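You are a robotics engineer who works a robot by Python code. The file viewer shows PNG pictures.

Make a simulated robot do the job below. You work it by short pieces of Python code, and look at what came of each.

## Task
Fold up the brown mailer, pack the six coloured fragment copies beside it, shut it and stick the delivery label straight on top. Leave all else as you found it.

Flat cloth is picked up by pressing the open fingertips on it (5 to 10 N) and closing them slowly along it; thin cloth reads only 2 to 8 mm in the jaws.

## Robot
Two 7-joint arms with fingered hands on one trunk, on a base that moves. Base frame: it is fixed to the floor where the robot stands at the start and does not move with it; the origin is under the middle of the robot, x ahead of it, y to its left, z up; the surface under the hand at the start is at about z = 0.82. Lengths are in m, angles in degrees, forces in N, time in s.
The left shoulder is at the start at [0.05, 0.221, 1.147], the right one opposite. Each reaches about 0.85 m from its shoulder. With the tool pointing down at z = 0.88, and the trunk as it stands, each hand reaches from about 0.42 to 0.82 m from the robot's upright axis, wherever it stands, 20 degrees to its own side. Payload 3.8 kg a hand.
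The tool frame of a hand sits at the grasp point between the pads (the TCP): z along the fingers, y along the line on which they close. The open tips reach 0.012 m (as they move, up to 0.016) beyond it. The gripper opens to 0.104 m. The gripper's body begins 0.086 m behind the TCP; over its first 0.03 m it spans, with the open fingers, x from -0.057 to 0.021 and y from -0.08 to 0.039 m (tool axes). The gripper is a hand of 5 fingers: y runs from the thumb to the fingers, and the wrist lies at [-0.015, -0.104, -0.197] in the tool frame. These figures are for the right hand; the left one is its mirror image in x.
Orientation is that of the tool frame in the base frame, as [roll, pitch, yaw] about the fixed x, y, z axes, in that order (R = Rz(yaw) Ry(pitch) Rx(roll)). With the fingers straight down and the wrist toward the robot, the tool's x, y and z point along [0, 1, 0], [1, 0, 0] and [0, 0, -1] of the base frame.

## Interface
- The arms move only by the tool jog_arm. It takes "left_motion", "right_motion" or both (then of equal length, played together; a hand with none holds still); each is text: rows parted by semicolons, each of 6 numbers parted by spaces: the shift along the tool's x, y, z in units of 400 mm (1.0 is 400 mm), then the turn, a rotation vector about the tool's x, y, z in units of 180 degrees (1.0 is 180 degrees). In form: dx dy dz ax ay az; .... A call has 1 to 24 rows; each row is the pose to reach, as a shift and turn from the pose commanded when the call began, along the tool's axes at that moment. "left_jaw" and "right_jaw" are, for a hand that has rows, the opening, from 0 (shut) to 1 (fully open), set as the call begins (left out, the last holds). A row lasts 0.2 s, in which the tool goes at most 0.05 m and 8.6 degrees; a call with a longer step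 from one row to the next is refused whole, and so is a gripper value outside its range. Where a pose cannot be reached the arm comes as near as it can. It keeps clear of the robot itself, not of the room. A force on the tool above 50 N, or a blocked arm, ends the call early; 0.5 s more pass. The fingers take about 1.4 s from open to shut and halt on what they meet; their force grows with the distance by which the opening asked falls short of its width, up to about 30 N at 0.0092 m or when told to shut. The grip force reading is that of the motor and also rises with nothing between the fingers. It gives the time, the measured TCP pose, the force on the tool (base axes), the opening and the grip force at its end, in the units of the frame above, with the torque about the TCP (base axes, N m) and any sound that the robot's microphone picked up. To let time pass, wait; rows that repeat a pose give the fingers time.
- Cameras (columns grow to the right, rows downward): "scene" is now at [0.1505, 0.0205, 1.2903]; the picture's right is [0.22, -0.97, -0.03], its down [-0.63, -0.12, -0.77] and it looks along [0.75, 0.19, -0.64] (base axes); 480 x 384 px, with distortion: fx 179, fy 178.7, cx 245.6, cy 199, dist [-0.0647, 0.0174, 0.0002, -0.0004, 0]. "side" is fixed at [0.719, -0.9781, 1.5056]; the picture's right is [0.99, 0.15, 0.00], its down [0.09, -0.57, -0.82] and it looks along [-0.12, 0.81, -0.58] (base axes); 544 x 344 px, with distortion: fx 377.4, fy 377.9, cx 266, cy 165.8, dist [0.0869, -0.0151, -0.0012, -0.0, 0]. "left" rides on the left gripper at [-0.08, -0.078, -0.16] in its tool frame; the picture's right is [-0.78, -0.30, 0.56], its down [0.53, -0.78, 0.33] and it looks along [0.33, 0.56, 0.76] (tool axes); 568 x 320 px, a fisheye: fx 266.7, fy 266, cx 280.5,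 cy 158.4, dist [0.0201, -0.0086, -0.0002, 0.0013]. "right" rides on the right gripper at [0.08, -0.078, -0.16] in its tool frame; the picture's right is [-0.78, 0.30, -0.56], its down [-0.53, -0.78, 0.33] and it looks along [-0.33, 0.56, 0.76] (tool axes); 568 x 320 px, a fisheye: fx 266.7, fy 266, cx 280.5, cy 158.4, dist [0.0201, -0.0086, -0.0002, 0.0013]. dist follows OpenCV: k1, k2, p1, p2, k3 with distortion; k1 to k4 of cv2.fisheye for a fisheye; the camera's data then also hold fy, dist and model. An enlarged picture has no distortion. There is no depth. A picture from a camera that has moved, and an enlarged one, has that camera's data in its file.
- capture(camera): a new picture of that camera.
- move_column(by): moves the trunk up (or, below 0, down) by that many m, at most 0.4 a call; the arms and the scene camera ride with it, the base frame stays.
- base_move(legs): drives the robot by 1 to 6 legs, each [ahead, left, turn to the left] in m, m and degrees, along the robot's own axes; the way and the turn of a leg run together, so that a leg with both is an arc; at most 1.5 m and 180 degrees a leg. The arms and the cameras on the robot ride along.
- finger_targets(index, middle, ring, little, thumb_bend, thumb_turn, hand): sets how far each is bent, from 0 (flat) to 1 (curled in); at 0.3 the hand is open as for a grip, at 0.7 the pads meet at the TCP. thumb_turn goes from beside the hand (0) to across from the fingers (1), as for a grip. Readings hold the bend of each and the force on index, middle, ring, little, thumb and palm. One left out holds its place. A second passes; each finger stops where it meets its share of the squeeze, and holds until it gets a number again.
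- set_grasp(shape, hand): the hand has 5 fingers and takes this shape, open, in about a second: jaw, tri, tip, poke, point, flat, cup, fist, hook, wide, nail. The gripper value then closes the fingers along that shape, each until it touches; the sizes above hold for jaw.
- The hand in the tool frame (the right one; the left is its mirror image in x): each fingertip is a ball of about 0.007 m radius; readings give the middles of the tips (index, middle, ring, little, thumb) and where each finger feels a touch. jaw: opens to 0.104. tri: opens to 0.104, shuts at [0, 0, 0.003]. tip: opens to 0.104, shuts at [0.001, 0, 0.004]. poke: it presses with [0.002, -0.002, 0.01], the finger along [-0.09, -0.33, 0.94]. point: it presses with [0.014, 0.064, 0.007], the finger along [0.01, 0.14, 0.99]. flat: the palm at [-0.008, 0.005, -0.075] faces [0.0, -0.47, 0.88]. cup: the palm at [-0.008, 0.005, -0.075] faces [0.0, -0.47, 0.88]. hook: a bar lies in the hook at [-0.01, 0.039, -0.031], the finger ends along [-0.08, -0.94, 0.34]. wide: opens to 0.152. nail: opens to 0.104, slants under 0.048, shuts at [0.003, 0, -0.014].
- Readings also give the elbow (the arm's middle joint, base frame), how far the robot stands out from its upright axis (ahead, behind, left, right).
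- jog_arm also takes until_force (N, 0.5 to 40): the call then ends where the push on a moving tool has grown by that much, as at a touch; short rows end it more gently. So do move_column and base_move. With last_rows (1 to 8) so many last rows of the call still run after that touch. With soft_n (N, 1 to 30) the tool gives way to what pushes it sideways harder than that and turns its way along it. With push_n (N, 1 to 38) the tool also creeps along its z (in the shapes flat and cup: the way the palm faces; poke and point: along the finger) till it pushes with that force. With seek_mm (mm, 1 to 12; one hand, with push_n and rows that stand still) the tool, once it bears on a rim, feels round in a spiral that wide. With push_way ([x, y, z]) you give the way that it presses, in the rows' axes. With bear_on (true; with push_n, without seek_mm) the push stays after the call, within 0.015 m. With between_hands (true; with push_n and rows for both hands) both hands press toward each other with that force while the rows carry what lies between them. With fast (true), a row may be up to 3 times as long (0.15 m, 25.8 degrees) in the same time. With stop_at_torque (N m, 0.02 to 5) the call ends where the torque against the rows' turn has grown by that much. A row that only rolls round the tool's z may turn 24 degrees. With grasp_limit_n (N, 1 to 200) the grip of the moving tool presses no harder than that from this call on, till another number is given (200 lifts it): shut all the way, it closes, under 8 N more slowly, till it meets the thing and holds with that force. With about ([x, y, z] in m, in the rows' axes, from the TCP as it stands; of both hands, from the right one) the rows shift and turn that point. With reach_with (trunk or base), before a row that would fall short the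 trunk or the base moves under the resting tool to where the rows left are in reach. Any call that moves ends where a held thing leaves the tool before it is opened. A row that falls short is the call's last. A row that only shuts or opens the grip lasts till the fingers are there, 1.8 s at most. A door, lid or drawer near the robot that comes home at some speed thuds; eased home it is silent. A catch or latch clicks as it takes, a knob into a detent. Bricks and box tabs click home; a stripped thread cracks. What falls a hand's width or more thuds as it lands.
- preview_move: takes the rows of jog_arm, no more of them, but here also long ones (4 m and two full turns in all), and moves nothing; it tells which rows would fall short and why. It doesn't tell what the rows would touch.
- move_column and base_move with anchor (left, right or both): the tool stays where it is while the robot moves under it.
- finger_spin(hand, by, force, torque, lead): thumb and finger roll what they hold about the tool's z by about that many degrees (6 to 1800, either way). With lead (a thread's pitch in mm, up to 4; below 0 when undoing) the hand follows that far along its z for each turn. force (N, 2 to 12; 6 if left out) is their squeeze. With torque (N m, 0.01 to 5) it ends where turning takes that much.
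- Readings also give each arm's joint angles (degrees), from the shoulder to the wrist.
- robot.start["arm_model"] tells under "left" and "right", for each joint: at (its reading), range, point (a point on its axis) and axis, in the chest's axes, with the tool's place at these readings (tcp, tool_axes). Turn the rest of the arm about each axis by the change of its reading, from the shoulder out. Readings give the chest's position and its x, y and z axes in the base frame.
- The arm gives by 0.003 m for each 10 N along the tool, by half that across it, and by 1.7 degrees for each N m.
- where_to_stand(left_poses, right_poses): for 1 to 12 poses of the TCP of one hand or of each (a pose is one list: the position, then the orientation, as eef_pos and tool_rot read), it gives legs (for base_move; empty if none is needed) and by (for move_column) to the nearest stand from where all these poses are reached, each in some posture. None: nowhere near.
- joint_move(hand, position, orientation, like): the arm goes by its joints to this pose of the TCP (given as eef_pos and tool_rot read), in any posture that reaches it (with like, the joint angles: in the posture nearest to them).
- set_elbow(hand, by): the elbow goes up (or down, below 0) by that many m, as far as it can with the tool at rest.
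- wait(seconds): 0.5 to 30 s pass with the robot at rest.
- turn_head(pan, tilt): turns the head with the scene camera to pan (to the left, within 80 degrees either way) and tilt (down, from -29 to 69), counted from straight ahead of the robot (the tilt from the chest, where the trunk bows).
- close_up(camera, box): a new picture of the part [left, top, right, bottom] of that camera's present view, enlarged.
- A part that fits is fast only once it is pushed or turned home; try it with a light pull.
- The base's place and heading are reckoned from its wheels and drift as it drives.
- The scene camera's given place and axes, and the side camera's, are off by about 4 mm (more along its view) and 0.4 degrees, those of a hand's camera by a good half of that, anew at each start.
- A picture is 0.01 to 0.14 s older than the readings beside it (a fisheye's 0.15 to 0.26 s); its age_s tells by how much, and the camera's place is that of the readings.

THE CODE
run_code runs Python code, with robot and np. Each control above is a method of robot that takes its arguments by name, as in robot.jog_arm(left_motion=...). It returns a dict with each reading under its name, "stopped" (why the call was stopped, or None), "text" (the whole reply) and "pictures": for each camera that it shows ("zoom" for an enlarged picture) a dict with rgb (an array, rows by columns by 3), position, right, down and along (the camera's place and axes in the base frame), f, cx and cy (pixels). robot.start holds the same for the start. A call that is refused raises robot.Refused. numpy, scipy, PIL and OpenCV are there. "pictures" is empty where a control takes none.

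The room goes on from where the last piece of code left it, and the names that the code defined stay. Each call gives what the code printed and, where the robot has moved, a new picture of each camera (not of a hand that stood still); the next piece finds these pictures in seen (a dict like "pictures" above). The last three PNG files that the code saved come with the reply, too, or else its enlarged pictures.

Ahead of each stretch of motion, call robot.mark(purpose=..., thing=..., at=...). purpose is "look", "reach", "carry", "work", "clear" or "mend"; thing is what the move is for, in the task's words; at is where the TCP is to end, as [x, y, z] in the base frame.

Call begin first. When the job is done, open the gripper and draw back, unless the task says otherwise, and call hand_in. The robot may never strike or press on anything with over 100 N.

Request:
begin()

```text
The code runs in /workdir/runs/start0.
time_s: 0.0
left_eef_pos: [0.4946, 0.3534, 1.1151]
left_tool_rot: [180.0, 0.0, 90.1]
left_wrist_force: [0.3, 0.6, -0.5]
left_wrist_torque: [0.01, -0.01, 0.0]
left_width: 0.1039
left_grasp_force: 0.0
left_shape: jaw
left_bend: [0.3, 0.3, 0.3, 0.3, 0.3, 0.97]
left_finger forces: [0.0, 0.0, 0.0, 0.0, 0.1, 0.0]
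left_fingertips: [[-0.0059, 0.0581, 0.0031], [0.0119, 0.0589, 0.0035], [0.0278, 0.0601, -0.0003], [0.0431, 0.0575, -0.019], [-0.0001, -0.0587, 0.0015]]
left_joint angles: [58.4, 57.4, -8.4, 109.8, 61.6, -106.2, 22.0]
left_elbow: [0.1946, 0.465, 1.0671]
right_eef_pos: [0.4869, -0.1069, 1.0901]
right_tool_rot: [-180.0, 0.0, 89.9]
right_wrist_force: [0.6, 0.2, -0.1]
right_wrist_torque: [0.01, 0.03, 0.01]
right_width: 0.1034
right_grasp_force: 0.1
right_shape: jaw
right_bend: [0.3, 0.3, 0.3, 0.3, 0.3, 0.97]
right_finger forces: [0.0, 0.0, 0.0, 0.1, 0.1, 0.1]
right_fingertips: [[0.0061, 0.0582, 0.0034], [-0.0109, 0.0591, 0.0037], [-0.0282, 0.0591, 0.0005], [-0.0432, 0.0572, -0.0194], [-0.0007, -0.0581, 0.0021]]
right_joint angles: [90.5, 41.4, -56.6, 117.7, -118.7, 104.4, -117.2]
right_elbow: [0.2863, -0.398, 1.1313]
trunk travel left (down, up): [-0.225, 0.231]
robot x, y, heading: [-0.0013, 0.0006, 0.0]
stands out: [0.571, 0.316, 0.542, 0.469]
chest position: [0.0105, 0.0003, 1.1518]
chest axes: [[0.99, 0.0, -0.1411], [0.0, 1.0, -0.0001], [0.1411, 0.0001, 0.99]]
head pan, tilt: [13.0, 31.7]
at 0 s; pictures: scene, right, left, side
```

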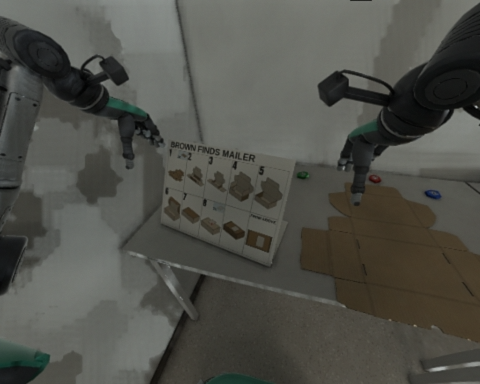

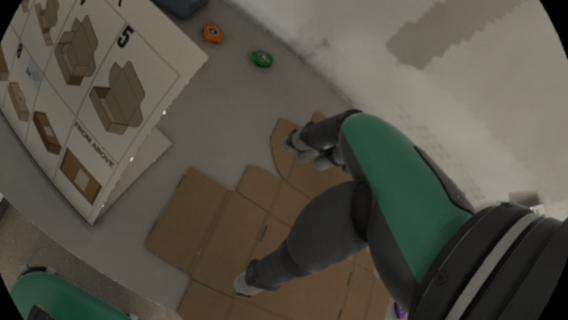

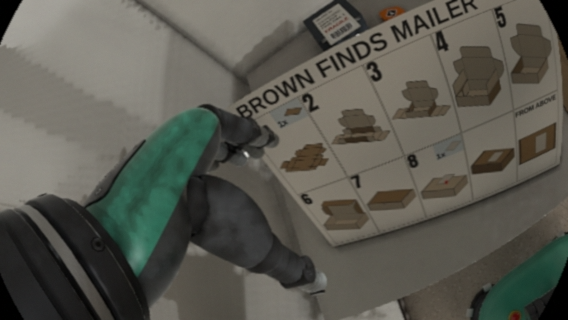

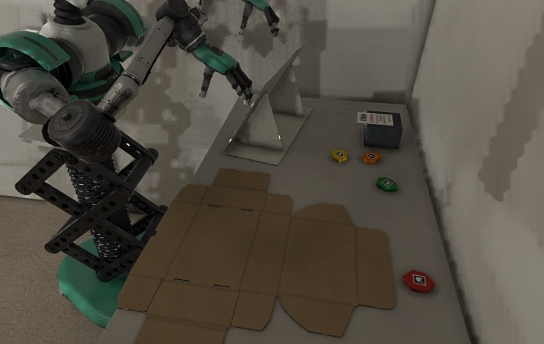

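```python
import numpy as np, cv2
from PIL import Image
print(robot.start.keys())
print(robot.start['text'])
r=robot.close_up(camera='scene', box=[150,130,300,270])
Image.fromarray(r['pictures']['zoom']['rgb']).save('a.png')
print(r['pictures']['zoom']['rgb'].shape, {k:v for k,v in r['pictures']['zoom'].items() if k!='rgb'})
r=robot.close_up(camera='left', box=[260,30,568,250])
Image.fromarray(r['pictures']['zoom']['rgb']).save('b.png')
r=robot.close_up(camera='side', box=[100,80,480,344])
Image.fromarray(r['pictures']['zoom']['rgb']).save('c.png')
print(robot.start['arm_model'])
```

```text
dict_keys(['stopped', 'text', 'time_s', 'left_eef_pos', 'left_tool_rot', 'left_wrist_force', 'left_wrist_torque', 'left_width', 'left_grasp_force', 'left_shape', 'left_bend', 'left_finger forces', 'left_fingertips', 'left_joint angles', 'left_elbow', 'right_eef_pos', 'right_tool_rot', 'right_wrist_force', 'right_wrist_torque', 'right_width', 'right_grasp_force', 'right_shape', 'right_bend', 'right_finger forces', 'right_fingertips', 'right_joint angles', 'right_elbow', 'trunk travel left (down, up)', 'robot x, y, heading', 'stands out', 'chest position', 'chest axes', 'head pan, tilt', 'pictures', 'arm_model'])
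time_s: 0.0
left_eef_pos: [0.4946, 0.3534, 1.1151]
left_tool_rot: [180.0, 0.0, 90.1]
left_wrist_force: [0.3, 0.6, -0.5]
left_wrist_torque: [0.01, -0.01, 0.0]
left_width: 0.1039
left_grasp_force: 0.0
left_shape: jaw
left_bend: [0.3, 0.3, 0.3, 0.3, 0.3, 0.97]
left_finger forces: [0.0, 0.0, 0.0, 0.0, 0.1, 0.0]
left_fingertips: [[-0.0059, 0.0581, 0.0031], [0.0119, 0.0589, 0.0035], [0.0278, 0.0601, -0.0003], [0.0431, 0.0575, -0.019], [-0.0001, -0.0587, 0.0015]]
left_joint angles: [58.4, 57.4, -8.4, 109.8, 61.6, -106.2, 22.0]
left_elbow: [0.1946, 0.465, 1.0671]
right_eef_pos: [0.4869, -0.1069, 1.0901]
right_tool_rot: [-180.0, 0.0, 89.9]
right_wrist_force: [0.6, 0.2, -0.1]
right_wrist_torque: [0.01, 0.03, 0.01]
right_width: 0.1034
right_grasp_force: 0.1
right_shape: jaw
right_bend: [0.3, 0.3, 0.3, 0.3, 0.3, 0.97]
right_finger forces: [0.0, 0.0, 0.0, 0.1, 0.1, 0.1]
right_fingertips: [[0.0061, 0.0582, 0.0034], [-0.0109, 0.0591, 0.0037], [-0.0282, 0.0591, 0.0005], [-0.0432, 0.0572, -0.0194], [-0.0007, -0.0581, 0.0021]]
right_joint angles: [90.5, 41.4, -56.6, 117.7, -118.7, 104.4, -117.2]
right_elbow: [0.2863, -0.398, 1.1313]
trunk travel left (down, up): [-0.225, 0.231]
robot x, y, heading: [-0.0013, 0.0006, 0.0]
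stands out: [0.571, 0.316, 0.542, 0.469]
chest position: [0.0105, 0.0003, 1.1518]
chest axes: [[0.99, 0.0, -0.1411], [0.0, 1.0, -0.0001], [0.1411, 0.0001, 0.99]]
head pan, tilt: [13.0, 31.7]
(384, 480, 3) {'position': array([0.1505, 0.0205, 1.2903]), 'right': array([ 0.2228, -0.9744, -0.0317]), 'down': array([-0.6267, -0.1182, -0.7702]), 'along': array([ 0.7467,  0.1915, -0.637 ]), 'f': 477.4, 'cx': 297.0, 'cy': 189.2, 'age_s': 0.019}
{'left': {'at': [58.36, 57.4, -8.39, 109.84, 61.61, -106.17, 22.01], 'range': [[-66.0, 170.0], [-23.0, 147.0], [-147.0, 147.0], [2.0, 144.0], [-164.0, 164.0], [-115.0, 115.0], [-172.0, 172.0]], 'point': [[0.0397, 0.152, 0.0002], [0.0397, 0.221, 0.0002], [0.0799, 0.2948, -0.0245], [0.1921, 0.4647, -0.0592], [0.2563, 0.4496, 0.0276], [0.3524, 0.3693, 0.2121], [0.3914, 0.3693, 0.1733]], 'axis': [[0.0, -1.0, -0.0001], [0.5244, 0.0, 0.8515], [-0.4587, -0.8425, 0.2825], [0.6331, -0.5329, -0.5614], [-0.4308, 0.3599, -0.8276], [-0.2647, -0.9271, -0.2654], [-0.7086, 0.0004, 0.7056]], 'slides': [False, False, False, False, False, False, False], 'tcp': [0.4836, 0.3543, 0.0316], 'tool_axes': [[0.0003, 1.0, -0.0002], [0.99, -0.0002, 0.1412], [0.1412, -0.0003, -0.99]]}, 'right': {'at': [90.46, 41.39, -56.59, 117.68, -118.68, 104.38, -117.17], 'range': [[-66.0, 170.0], [-23.0, 147.0], [-147.0, 147.0], [2.0, 144.0], [-164.0, 164.0], [-115.0, 115.0], [-172.0, 172.0]], 'point': [[0.0397, -0.1521, 0.0002], [0.0397, -0.2212, 0.0002], [0.1054, -0.2791, 0.0008], [0.2749, -0.3957, 0.0184], [0.3164, -0.314, 0.0775], [0.3468, -0.1218, 0.1865], [0.3857, -0.1218, 0.1477]], 'axis': [[0.0, -1.0, -0.0001], [0.0082, 0.0001, -1.0], [0.7502, -0.6612, 0.0061], [-0.3709, -0.4132, 0.8317], [0.1362, 0.8617, 0.4888], [-0.6279, 0.4567, -0.6302], [0.7085, 0.0001, -0.7057]], 'slides':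 [False, False, False, False, False, False, False], 'tcp': [0.478, -0.1068, 0.006], 'tool_axes': [[0.0, 1.0, 0.0001], [0.99, 0.0, 0.1411], [0.1411, 0.0001, -0.99]]}}
at 0 s; pictures: a.png, b.png, c.png
```

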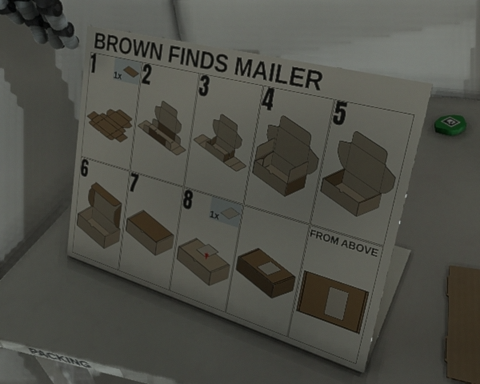

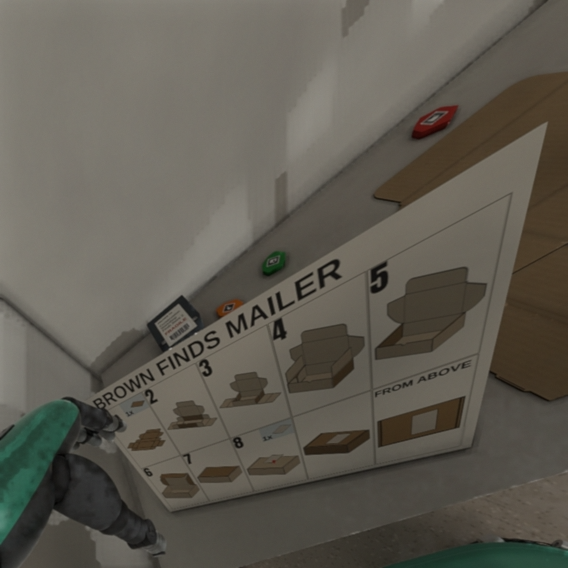

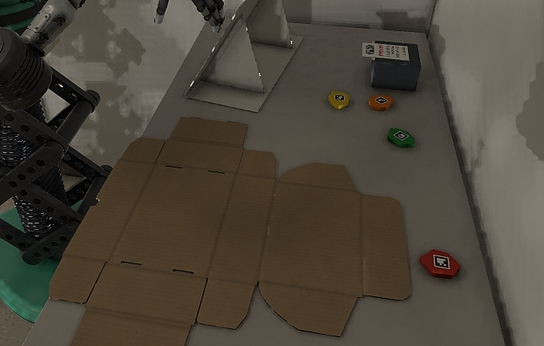

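```python
def zoom(cam, box, name=None, scale=2):
    r=robot.close_up(camera=cam, box=[int(b) for b in box])
    p=r['pictures']['zoom']
    if name:
        im=Image.fromarray(p['rgb'])
        im=im.resize((int(im.width*scale),int(im.height*scale)),Image.LANCZOS)
        im.save(name)
    return p
def bright(a,g=1.6):
    return np.clip(a.astype(float)*g,0,255).astype(np.uint8)
ims=[]
for b in [[270,120,350,190],[325,90,405,160],[385,65,465,135],[440,35,520,110],[485,10,565,90],[305,180,385,250],[355,165,430,225],[410,150,480,210],[490,115,568,185]]:
    p=zoom('left',b)
    ims.append(cv2.resize(bright(p['rgb']),(500,500)))
Image.fromarray(np.vstack([np.hstack(ims[i*3:i*3+3]) for i in range(3)])).save('a.png')
ims=[]
for b in [[160,150,210,200],[185,155,235,205],[220,160,290,215],[158,190,208,240],[190,195,250,250],[230,210,290,265]]:
    p=zoom('scene',b)
    ims.append(cv2.resize(bright(p['rgb'],2),(600,480)))
Image.fromarray(np.vstack([np.hstack(ims[i*3:i*3+3]) for i in range(2)])).save('b.png')
ims=[]
for b in [[40,0,120,90],[80,50,165,145],[40,130,130,220],[20,90,90,165]]:
    p=zoom('right',b)
    ims.append(cv2.resize(bright(p['rgb'],1.5),(600,600)))
Image.fromarray(np.vstack([np.hstack(ims[i*2:i*2+2]) for i in range(2)])).save('c.png')
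```

```text
at 0 s; pictures: a.png, b.png, c.png
```

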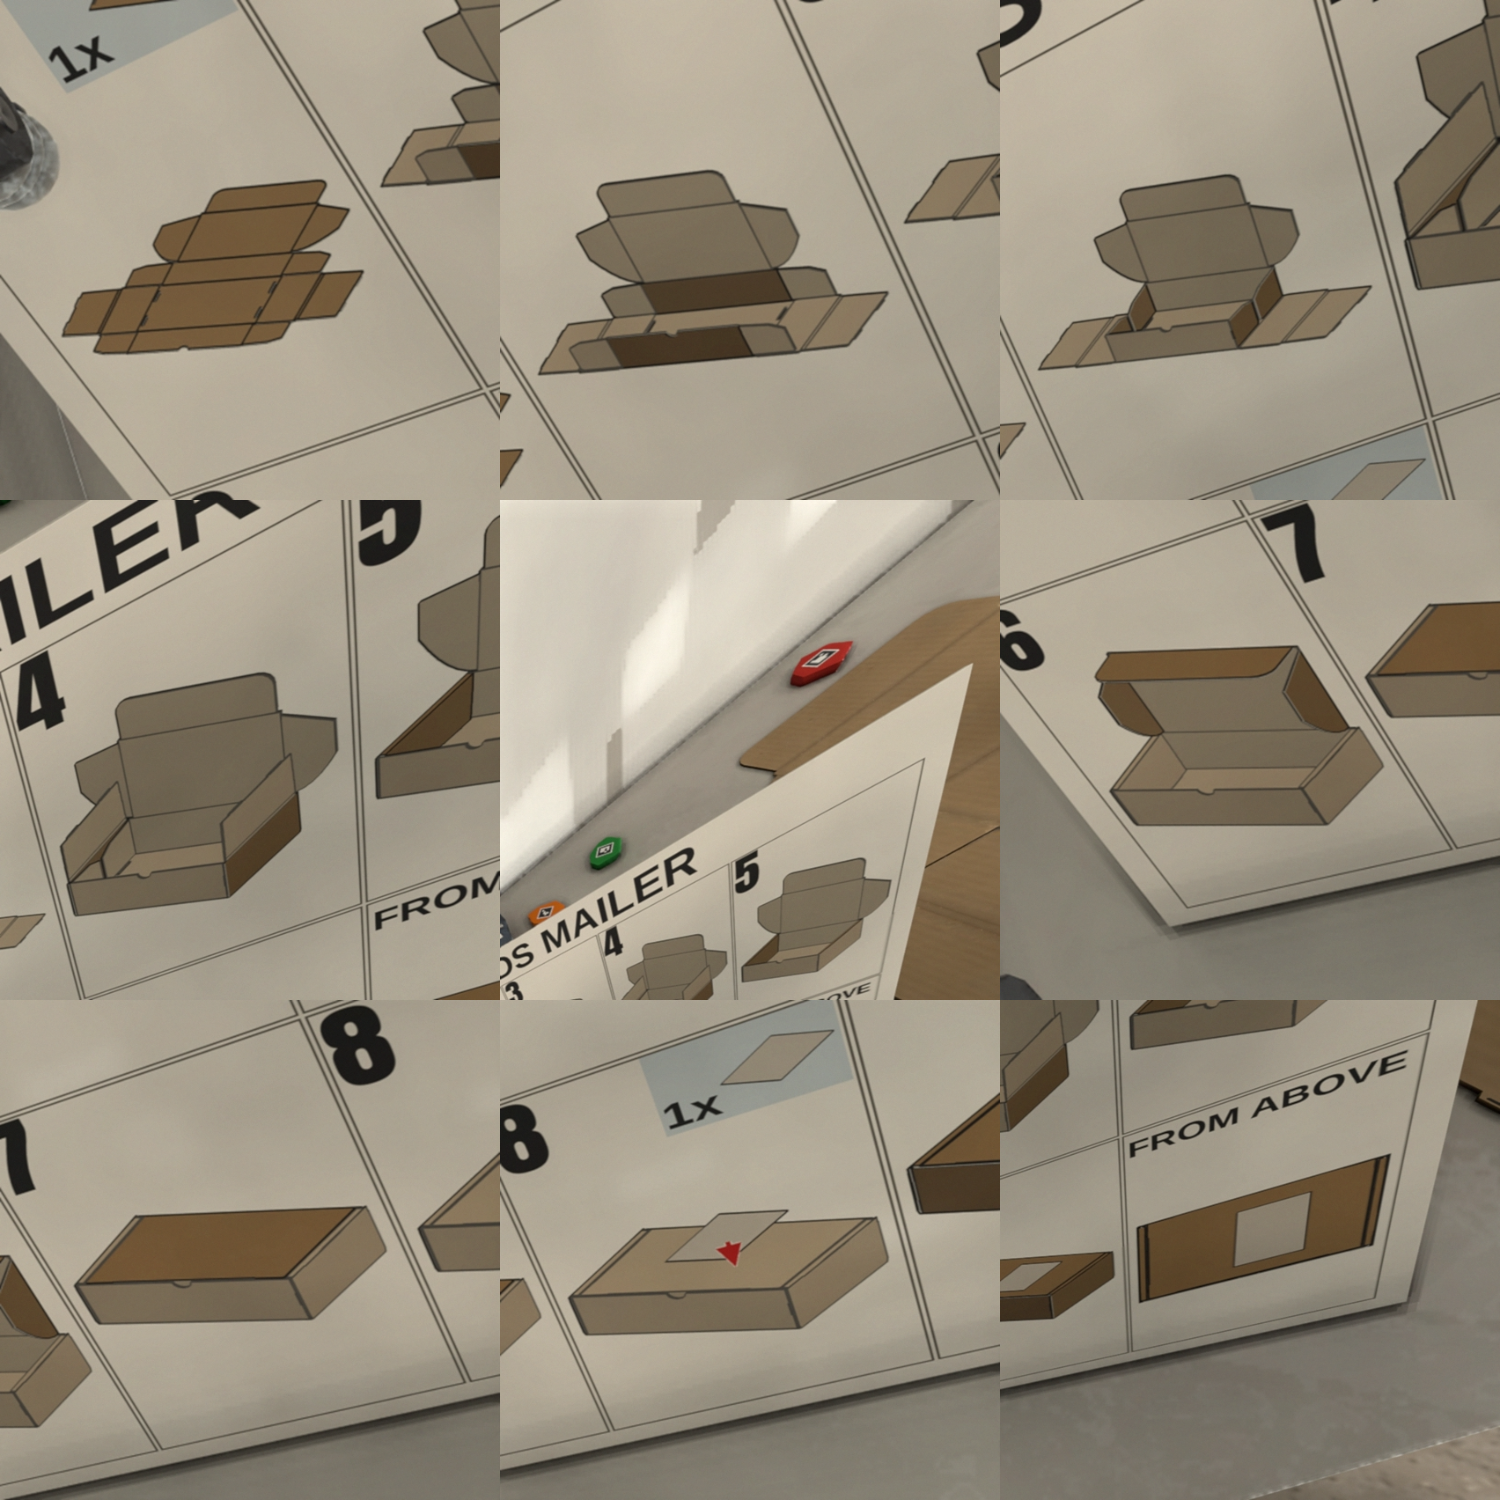

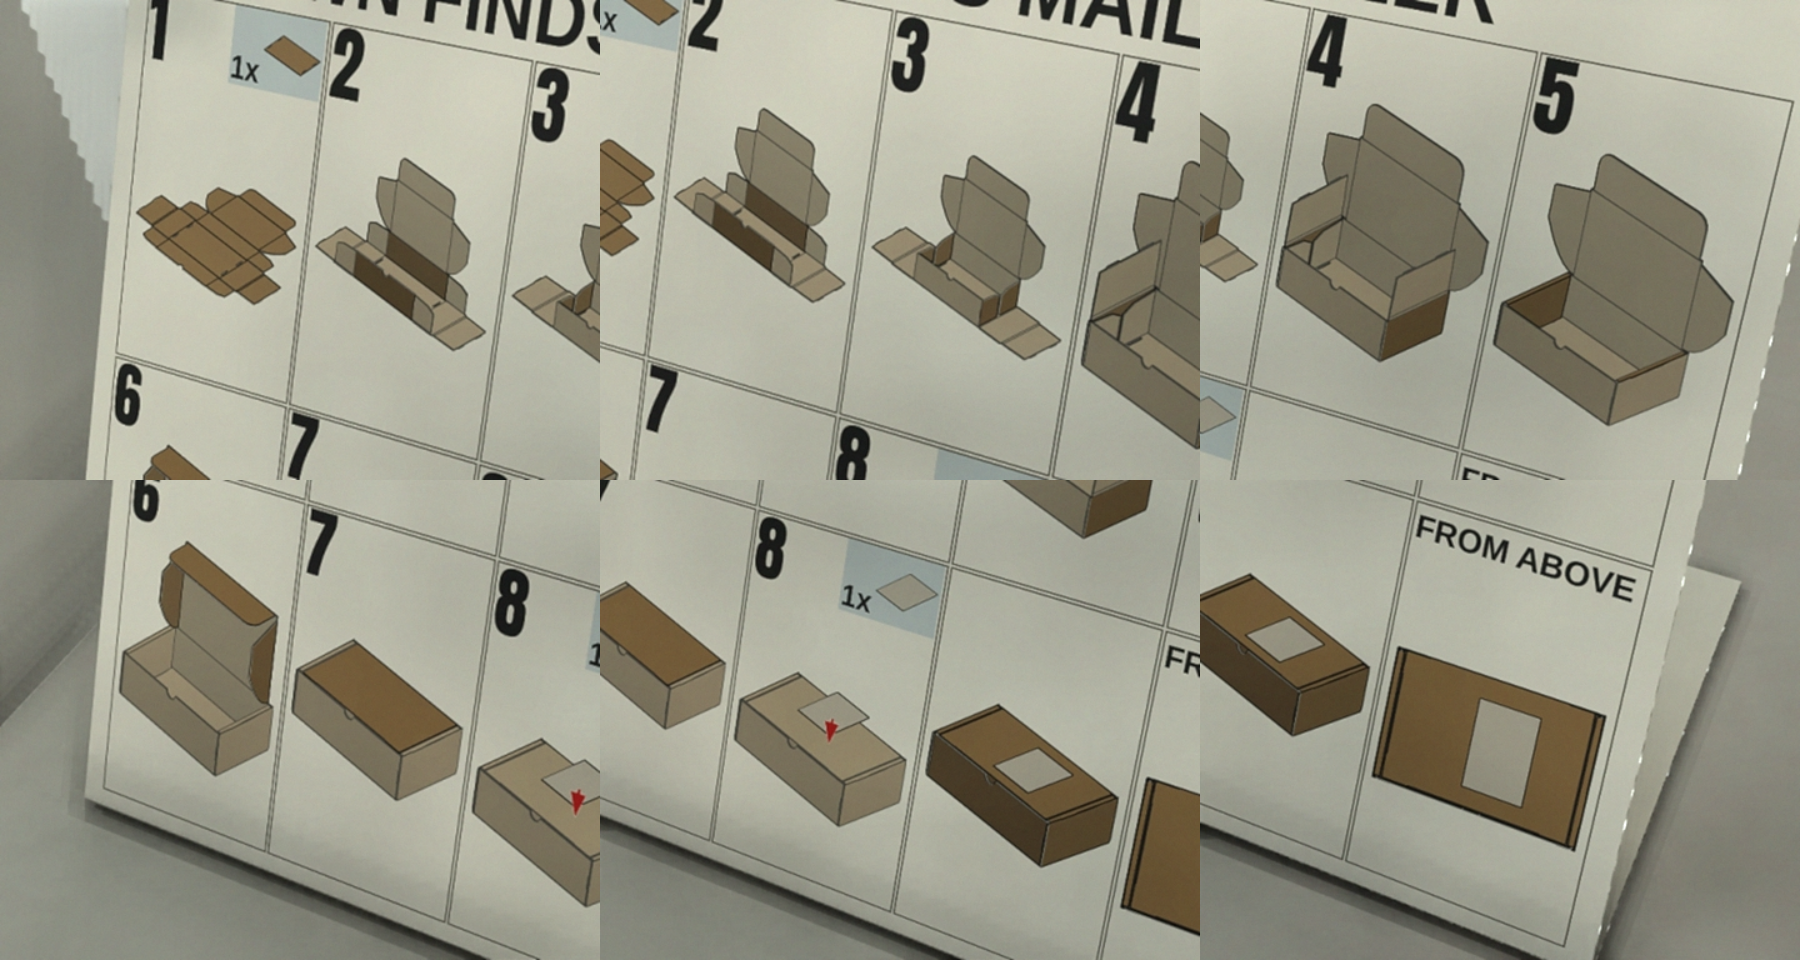

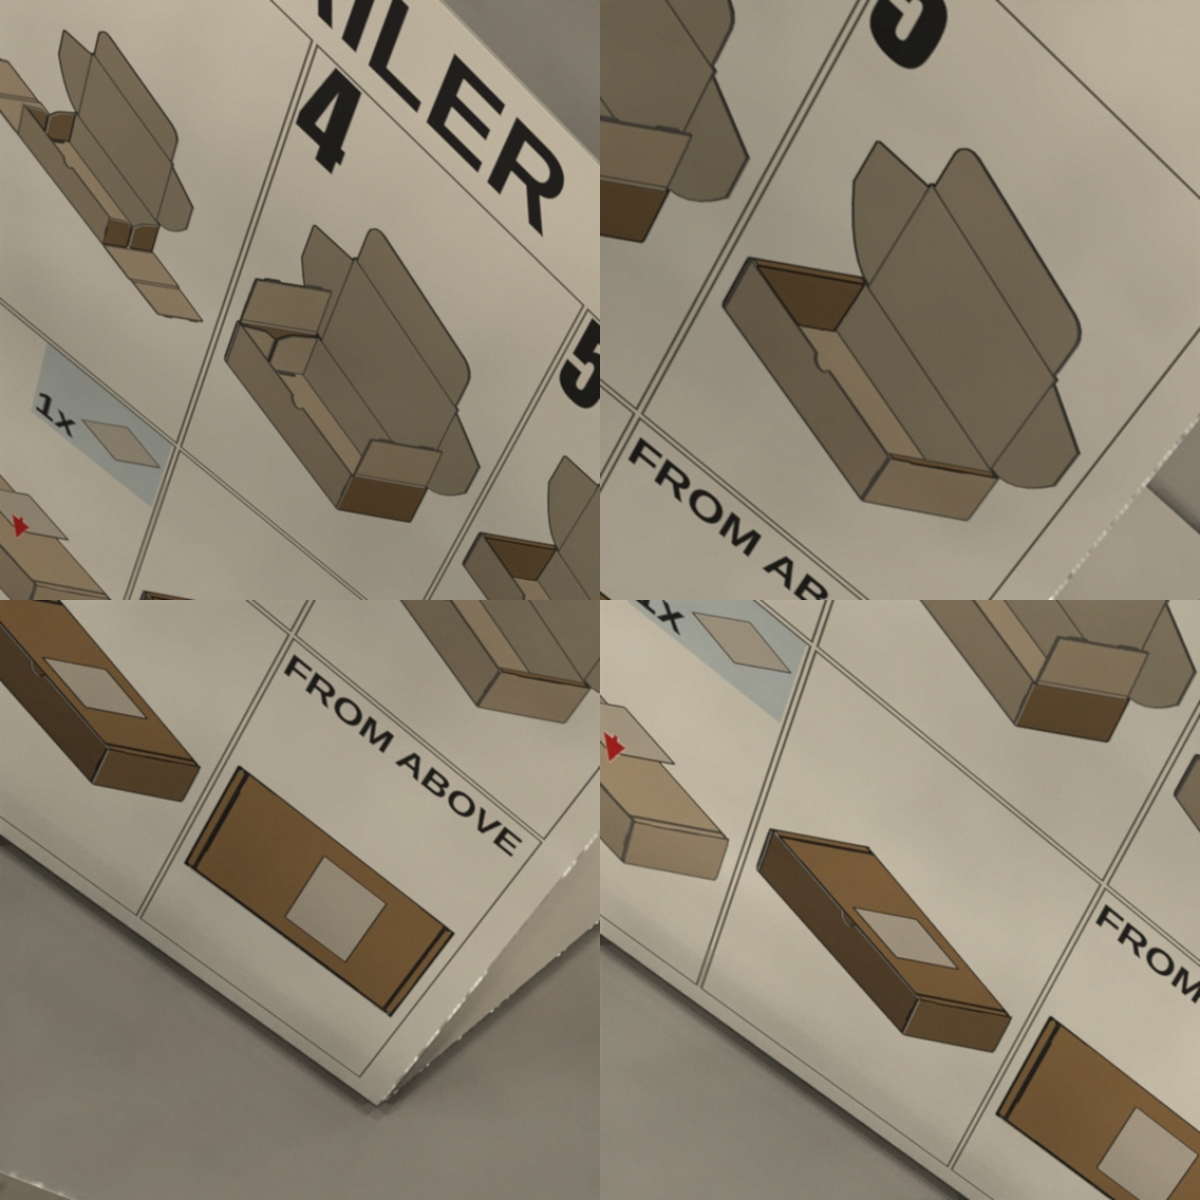

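```python
robot.mark(purpose='look', thing='brown mailer', at=[0.4869,-0.1069,1.0901])
r=robot.turn_head(pan=-32, tilt=38)
print(r['text'])
print({k:{kk:vv for kk,vv in v.items() if kk!='rgb'} for k,v in r['pictures'].items()})
print({k:{kk:vv for kk,vv in v.items() if kk!='rgb'} for k,v in robot.start['pictures'].items()})
```

```text
time_s: 1.5
left_eef_pos: [0.4946, 0.3534, 1.1152]
left_tool_rot: [180.0, 0.0, 90.1]
left_wrist_force: [-0.1, -0.1, -1.0]
left_wrist_torque: [0.0, -0.03, 0.01]
left_width: 0.1039
left_grasp_force: 0.1
left_shape: jaw
left_bend: [0.3, 0.3, 0.3, 0.3, 0.3, 0.97]
left_finger forces: [0.1, 0.0, 0.0, 0.1, 0.1, 0.1]
left_fingertips: [[-0.0059, 0.0581, 0.0031], [0.0119, 0.0589, 0.0035], [0.0278, 0.0601, -0.0003], [0.0431, 0.0575, -0.019], [-0.0001, -0.0587, 0.0015]]
left_joint angles: [58.4, 57.4, -8.4, 109.8, 61.6, -106.2, 22.0]
left_elbow: [0.1946, 0.465, 1.0671]
right_eef_pos: [0.4869, -0.1069, 1.0902]
right_tool_rot: [-180.0, 0.0, 89.9]
right_wrist_force: [-0.2, 0.4, -0.5]
right_wrist_torque: [0.0, 0.03, -0.03]
right_width: 0.1034
right_grasp_force: 0.0
right_shape: jaw
right_bend: [0.3, 0.3, 0.3, 0.3, 0.3, 0.97]
right_finger forces: [0.0, 0.1, 0.1, 0.0, 0.0, 0.1]
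right_fingertips: [[0.0061, 0.0582, 0.0034], [-0.0109, 0.0591, 0.0037], [-0.0282, 0.0591, 0.0005], [-0.0432, 0.0572, -0.0194], [-0.0007, -0.0581, 0.0021]]
right_joint angles: [90.5, 41.4, -56.6, 117.7, -118.7, 104.4, -117.2]
right_elbow: [0.2863, -0.398, 1.1313]
trunk travel left (down, up): [-0.225, 0.231]
robot x, y, heading: [-0.0013, 0.0006, 0.0]
stands out: [0.571, 0.316, 0.542, 0.469]
chest position: [0.0105, 0.0003, 1.1518]
chest axes: [[0.99, 0.0, -0.1411], [0.0, 1.0, -0.0001], [0.1411, 0.0001, 0.99]]
head pan, tilt: [-31.9, 37.9]
{}
{'scene': {'position': array([0.1505, 0.0205, 1.2903]), 'right': array([ 0.2228, -0.9744, -0.0317]), 'down': array([-0.6267, -0.1182, -0.7702]), 'along': array([ 0.7467,  0.1915, -0.637 ]), 'f': 179.0, 'cx': 245.6, 'cy': 199.0, 'fy': 178.7, 'dist': array([-0.0647,  0.0174,  0.0002, -0.0004,  0.    ]), 'model': 'radial', 'age_s': 0.019}, 'right': {'position': array([ 0.4074, -0.0246,  1.2501]), 'right': array([ 0.2968, -0.7763,  0.5561]), 'down': array([-0.7758, -0.5356, -0.3337]), 'along': array([ 0.5568, -0.3324, -0.7613]), 'f': 266.7, 'cx': 280.5, 'cy': 158.4, 'fy': 266.0, 'dist': array([ 0.0201, -0.0086, -0.0002,  0.0013]), 'model': 'fisheye', 'age_s': 0.239}, 'left': {'position': array([0.4162, 0.2732, 1.2755]), 'right': array([-0.2958, -0.777 , -0.5558]), 'down': array([-0.7767,  0.5343, -0.3336]), 'along': array([ 0.5561,  0.333 , -0.7615]), 'f': 266.7, 'cx': 280.5, 'cy': 158.4, 'fy': 266.0, 'dist': array([ 0.0201, -0.0086, -0.0002,  0.0013]), 'model': 'fisheye', 'age_s': 0.234}, 'side': {'position': array([ 0.719 , -0.9781,  1.5056]), 'right': array([0.9889, 0.1483, 0.    ]), 'down': array([ 0.0854, -0.5699, -0.8173]), 'along': array([-0.1212,  0.8082, -0.5763]), 'f': 377.4, 'cx': 266.0, 'cy': 165.8, 'fy': 377.9, 'dist': array([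 0.0869, -0.0151, -0.0012, -0.    ,  0.    ]), 'model': 'radial', 'age_s': 0.033}}
at 2 s; pictures: scene, side
```

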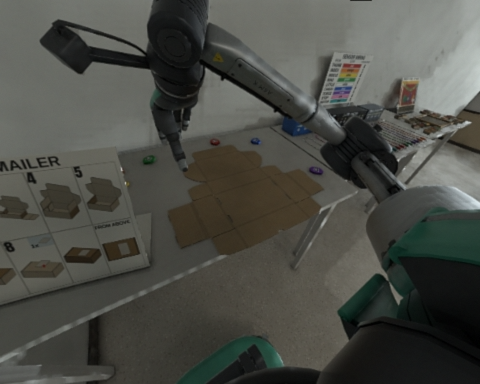

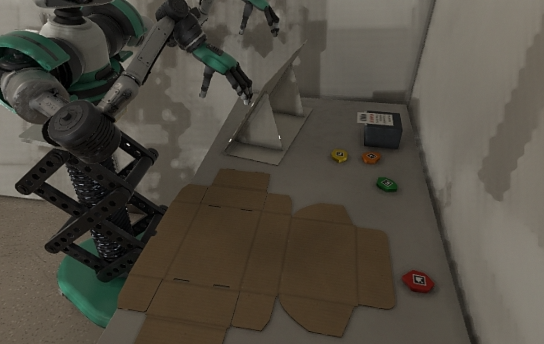

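```python
from scipy.spatial.transform import Rotation as Rot
def cam_R(p): 
    R=np.array([p['right'],p['down'],p['along']],float)
    u,s,vt=np.linalg.svd(R); return u@vt
def proj(p,P):
    P=np.atleast_2d(np.array(P,float))
    c=(P-np.array(p['position']))@cam_R(p).T
    x=c[:,0]/c[:,2]; y=c[:,1]/c[:,2]
    m=p.get('model'); fx=p['f']; fy=p.get('fy',fx)
    if m=='radial':
        k1,k2,p1,p2,k3=p['dist']; r2=x*x+y*y
        g=1+k1*r2+k2*r2**2+k3*r2**3
        x,y=x*g+2*p1*x*y+p2*(r2+2*x*x), y*g+p1*(r2+2*y*y)+2*p2*x*y
    elif m=='fisheye':
        k=p['dist']; rr=np.hypot(c[:,0],c[:,1]); th=np.arctan2(rr,c[:,2])
        td=th*(1+k[0]*th**2+k[1]*th**4+k[2]*th**6+k[3]*th**8)
        x=td*c[:,0]/np.maximum(rr,1e-9); y=td*c[:,1]/np.maximum(rr,1e-9)
    return np.stack([fx*x+p['cx'],fy*y+p['cy']],1)
def ray(p,uv):
    uv=np.atleast_2d(np.array(uv,float)); fx=p['f']; fy=p.get('fy',fx)
    K=np.array([[fx,0,p['cx']],[0,fy,p['cy']],[0,0,1]])
    m=p.get('model')
    if m=='radial':
        n=cv2.undistortPointsIter(uv[:,None,:],K,np.array(p['dist'],float),None,None,(3,50,1e-9))[:,0]
        d=np.c_[n,np.ones(len(n))]
    elif m=='fisheye':
        x=(uv[:,0]-p['cx'])/fx; y=(uv[:,1]-p['cy'])/fy; td=np.hypot(x,y); th=td.copy(); k=p['dist']
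        for _ in range(20): th=td/(1+k[0]*th**2+k[1]*th**4+k[2]*th**6+k[3]*th**8)
        d=np.c_[np.sin(th)*x/np.maximum(td,1e-9),np.sin(th)*y/np.maximum(td,1e-9),np.cos(th)]
    else:
        d=np.c_[(uv[:,0]-p['cx'])/fx,(uv[:,1]-p['cy'])/fy,np.ones(len(uv))]
    d=d@cam_R(p); return d/np.linalg.norm(d,axis=1)[:,None]
def onz(p,uv,z):
    d=ray(p,uv); o=np.array(p['position']); t=(z-o[2])/d[:,2]; return o+d*t[:,None]
def tri(obs):
    A=np.zeros((3,3)); b=np.zeros(3)
    for p,uv in obs:
        d=ray(p,uv)[0]; M=np.eye(3)-np.outer(d,d); A+=M; b+=M@np.array(p['position'])
    X=np.linalg.solve(A,b)
    return X,[float(np.linalg.norm(np.cross(X-np.array(p['position']),ray(p,uv)[0]))) for p,uv in obs]
def topview(ps,xr,yr,z,res=0.0005,grid=0.05,g=1.8):
    # image up = +x, image right = -y
    xs=np.arange(xr[1],xr[0],-res); ys=np.arange(yr[1],yr[0],-res)
    X,Y=np.meshgrid(xs,ys,indexing='ij'); P=np.stack([X.ravel(),Y.ravel(),np.full(X.size,z)],1)
    out=np.zeros(X.shape+(3,),np.uint8)
    if isinstance(ps,dict): ps=[ps]
    for p in ps:
        uv=proj(p,P).astype(np.float32).reshape(X.shape+(2,))
        im=cv2.remap(p['rgb'],uv[...,0],uv[...,1],cv2.INTER_CUBIC)
        h,w=p['rgb'].shape[:2]
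        ok=(uv[...,0]>1)&(uv[...,0]<w-2)&(uv[...,1]>1)&(uv[...,1]<h-2)&(((P-p['position'])@p['along']).reshape(X.shape)>0)
        out[ok]=im[ok]
    out=bright(out,g)
    if grid:
        for x in np.arange(np.ceil(xr[0]/grid)*grid,xr[1],grid):
            i=int(round((xr[1]-x)/res)); cv2.putText(out,'%.2f'%x,(2,i-2),0,0.45,(255,255,0),1)
            for y in np.arange(np.ceil(yr[0]/grid)*grid,yr[1],grid):
                j=int(round((yr[1]-y)/res)); cv2.drawMarker(out,(j,i),(0,255,255),0,7,1)
        for y in np.arange(np.ceil(yr[0]/grid)*grid,yr[1],grid):
            j=int(round((yr[1]-y)/res)); cv2.putText(out,'%.2f'%y,(j-15,12),0,0.45,(255,255,0),1)
    return out
def save(a,n): Image.fromarray(a).save(n)
def tiles(cam,box,nx,ny,ov=4):
    ps=[]
    xs=np.linspace(box[0],box[2],nx+1); ys=np.linspace(box[1],box[3],ny+1)
    W,H={'scene':(480,384),'side':(544,344)}.get(cam,(568,320))
    for i in range(nx):
        for j in range(ny):
            ps.append(zoom(cam,[max(0,xs[i]-ov),max(0,ys[j]-ov),min(W,xs[i+1]+ov),min(H,ys[j+1]+ov)]))
    return ps
sc0=tiles('scene',[130,120,350,270],3,3)
sd0=tiles('side',[100,90,460,344],4,3)
save(topview(sc0,(0.28,0.95),(-0.75,0.1),0.82,res=0.0006,g=2.2),'a.png')
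save(topview(sd0,(0.28,0.95),(-0.55,0.5),0.82,res=0.0007),'b.png')
p=zoom('scene',[270,40,480,200],'c.png',3)
```

```text
at 2 s; pictures: a.png, b.png, c.png
```

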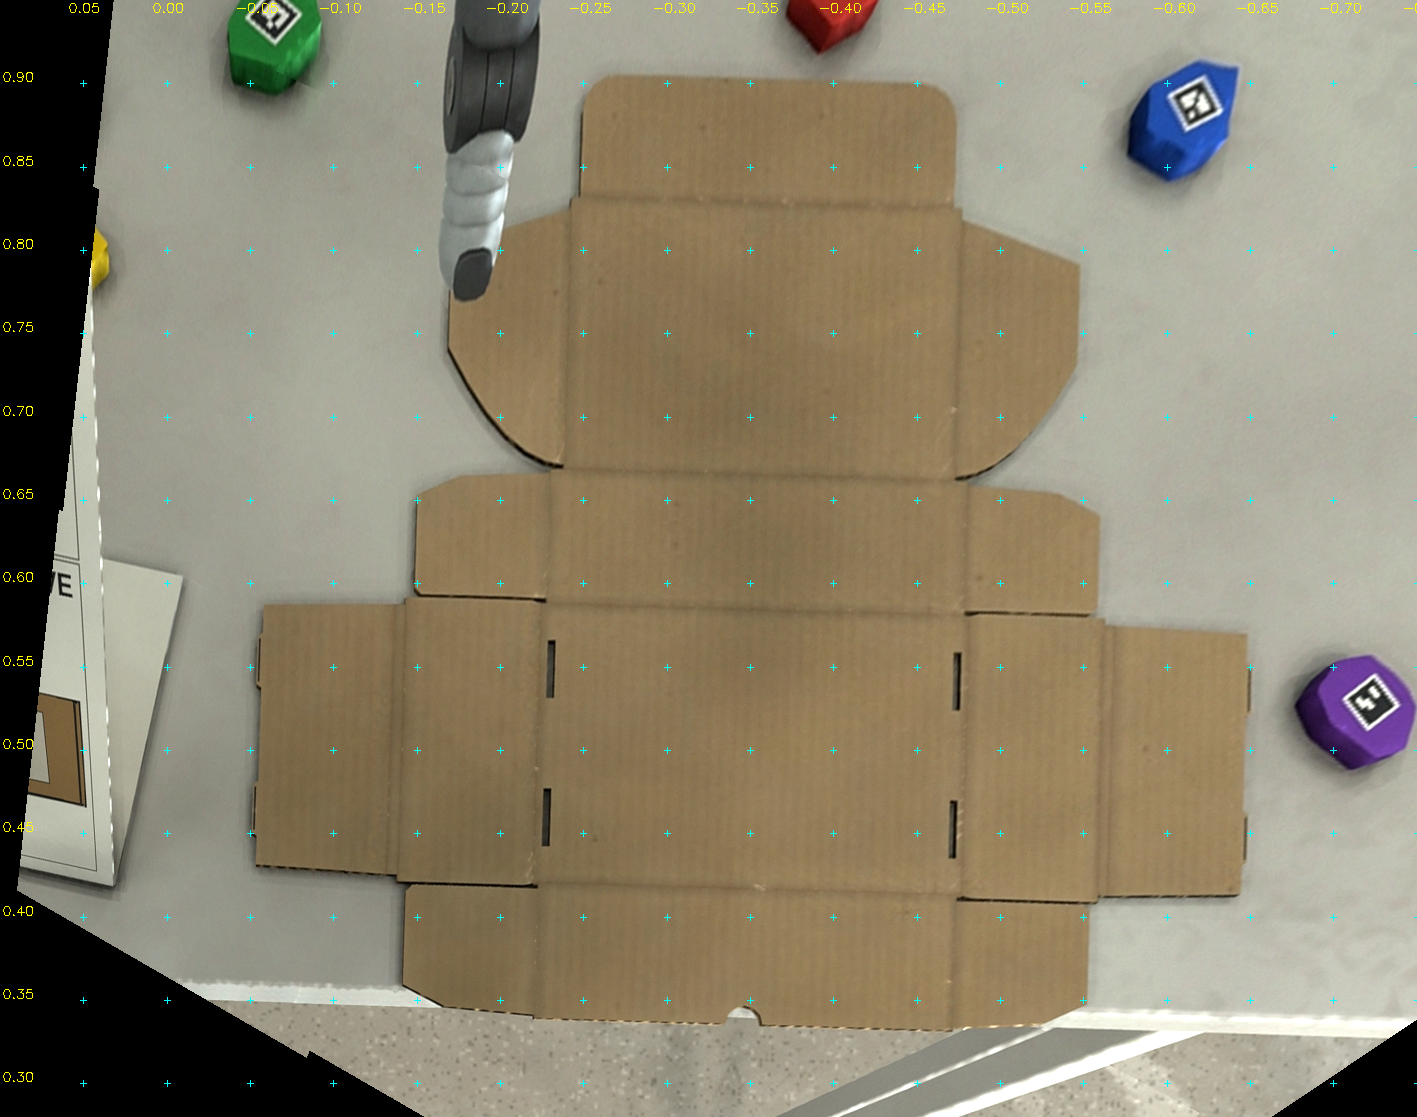

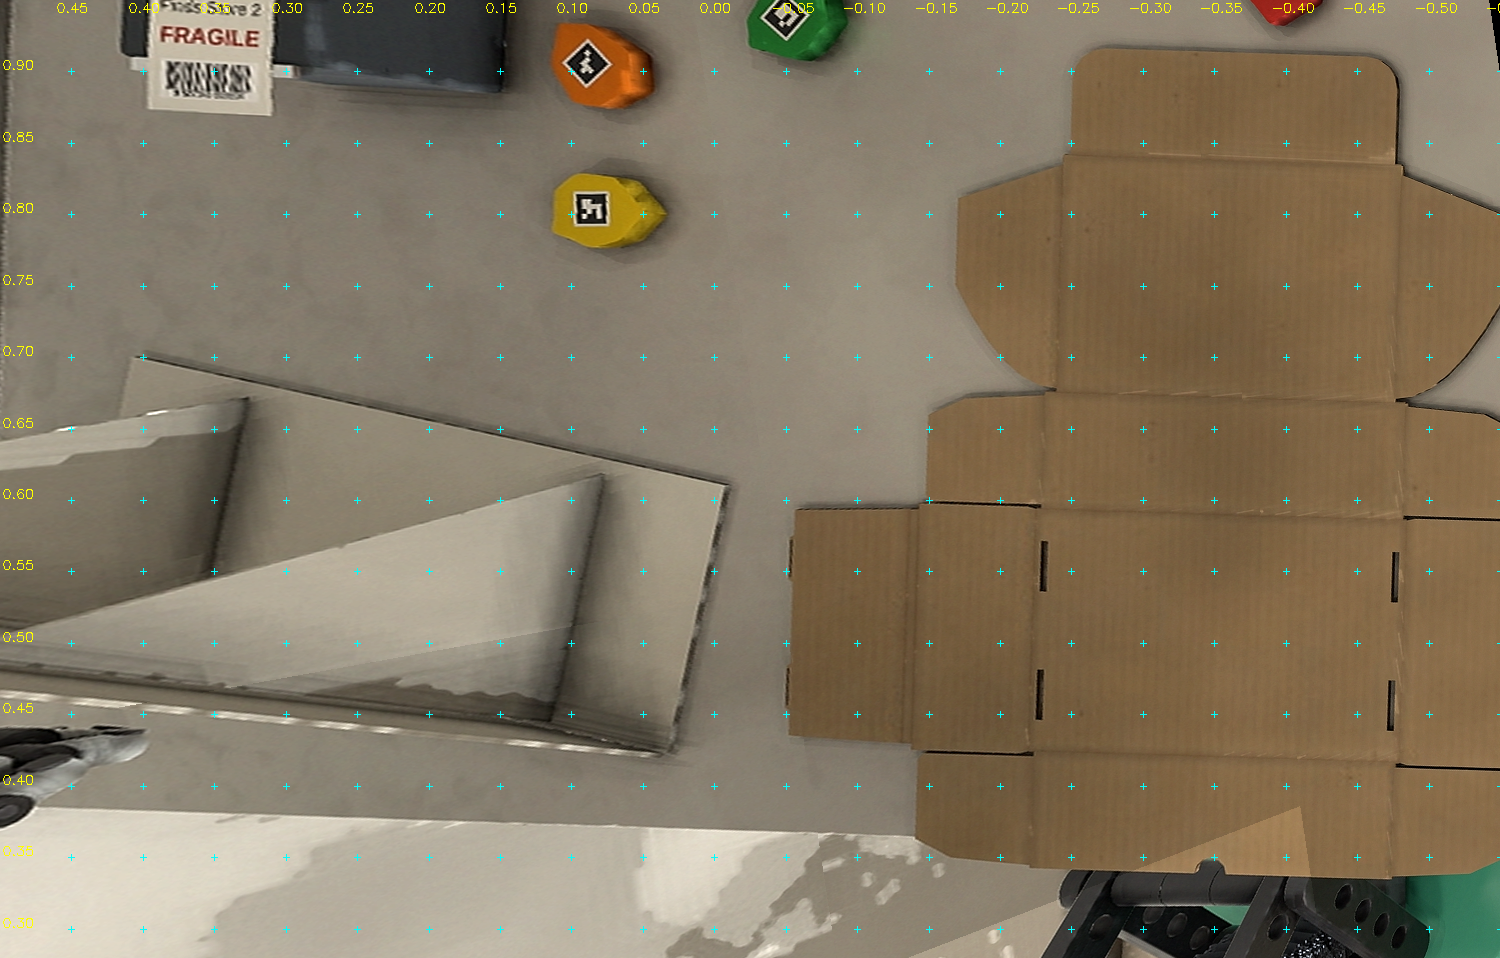

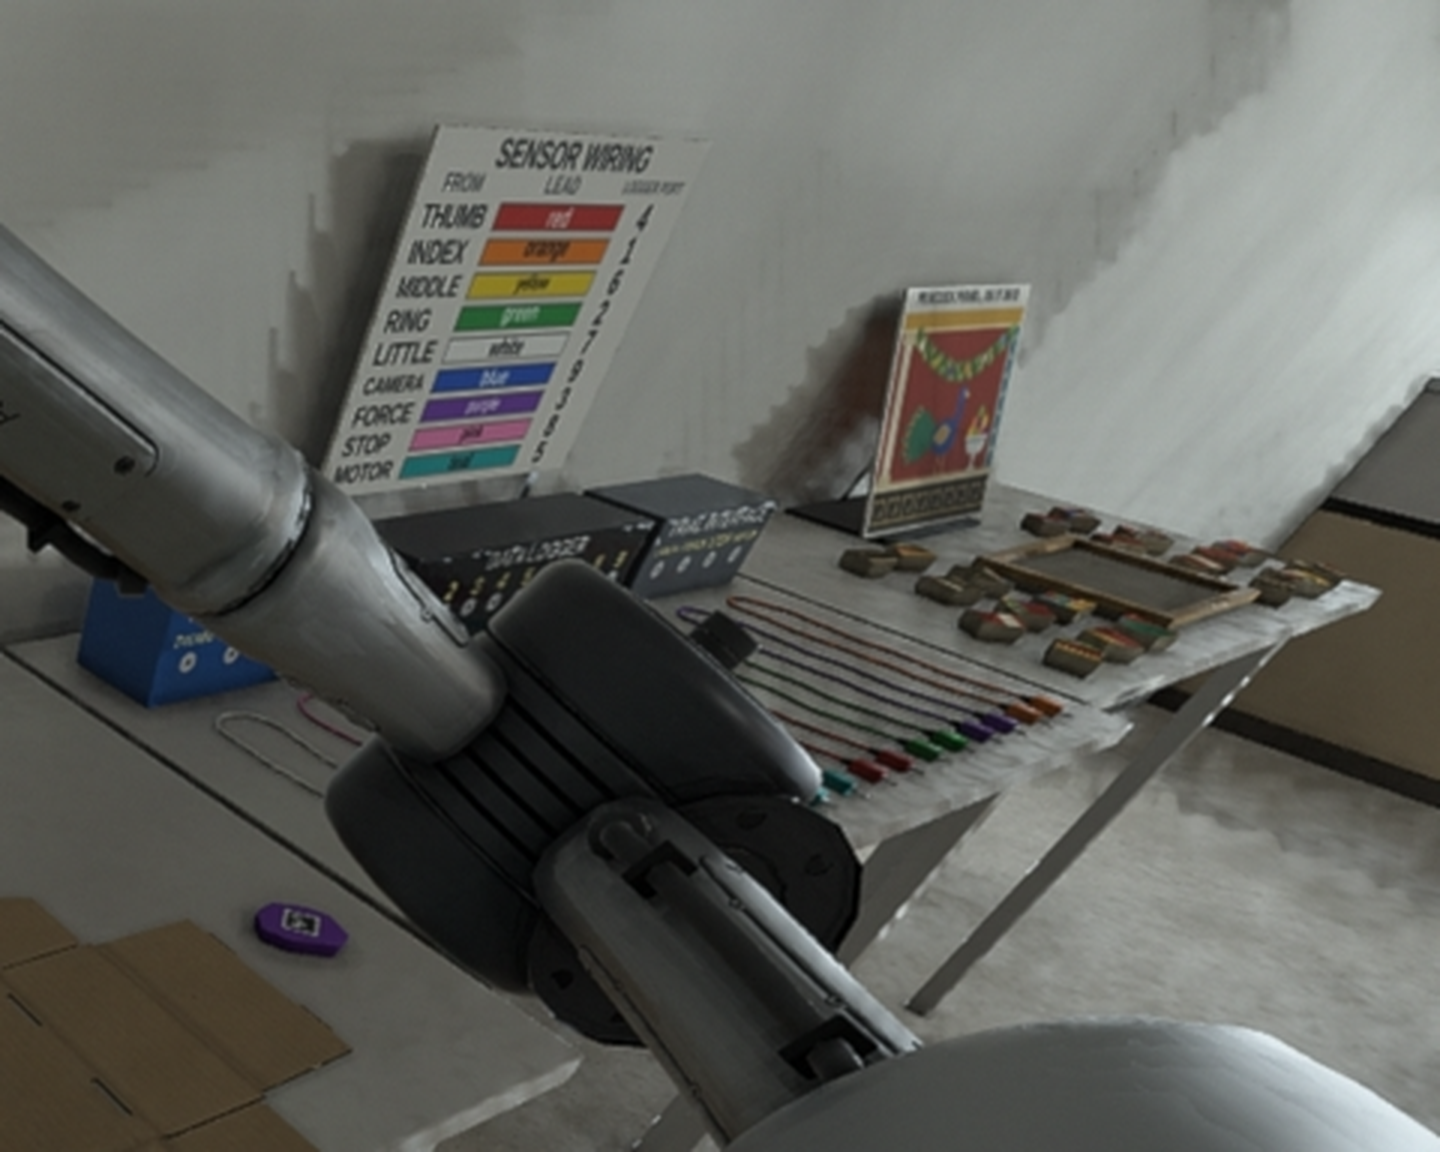

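```python
def mosaic(items,name,cols=2,w=760,g=1.7):
    ims=[]
    for cam,b in items:
        p=zoom(cam,b); a=bright(p['rgb'],g)
        h=int(w*0.7)
        s=min(w/a.shape[1],h/a.shape[0]); a=cv2.resize(a,None,fx=s,fy=s,interpolation=cv2.INTER_CUBIC)
        c=np.zeros((h,w,3),np.uint8); c[:a.shape[0],:a.shape[1]]=a[:h,:w]; ims.append(c)
    while len(ims)%cols: ims.append(np.zeros_like(ims[0]))
    save(np.vstack([np.hstack(ims[i:i+cols]) for i in range(0,len(ims),cols)]),name)
mosaic([('side',[270,280,370,344]),('side',[110,275,210,340]),('side',[340,100,430,160]),('side',[180,50,270,110])],'a.png')
mosaic([('scene',[160,195,230,255]),('scene',[265,160,335,220]),('right',[130,150,290,280]),('right',[220,100,380,200])],'b.png')
```

```text
at 2 s; pictures: a.png, b.png
```

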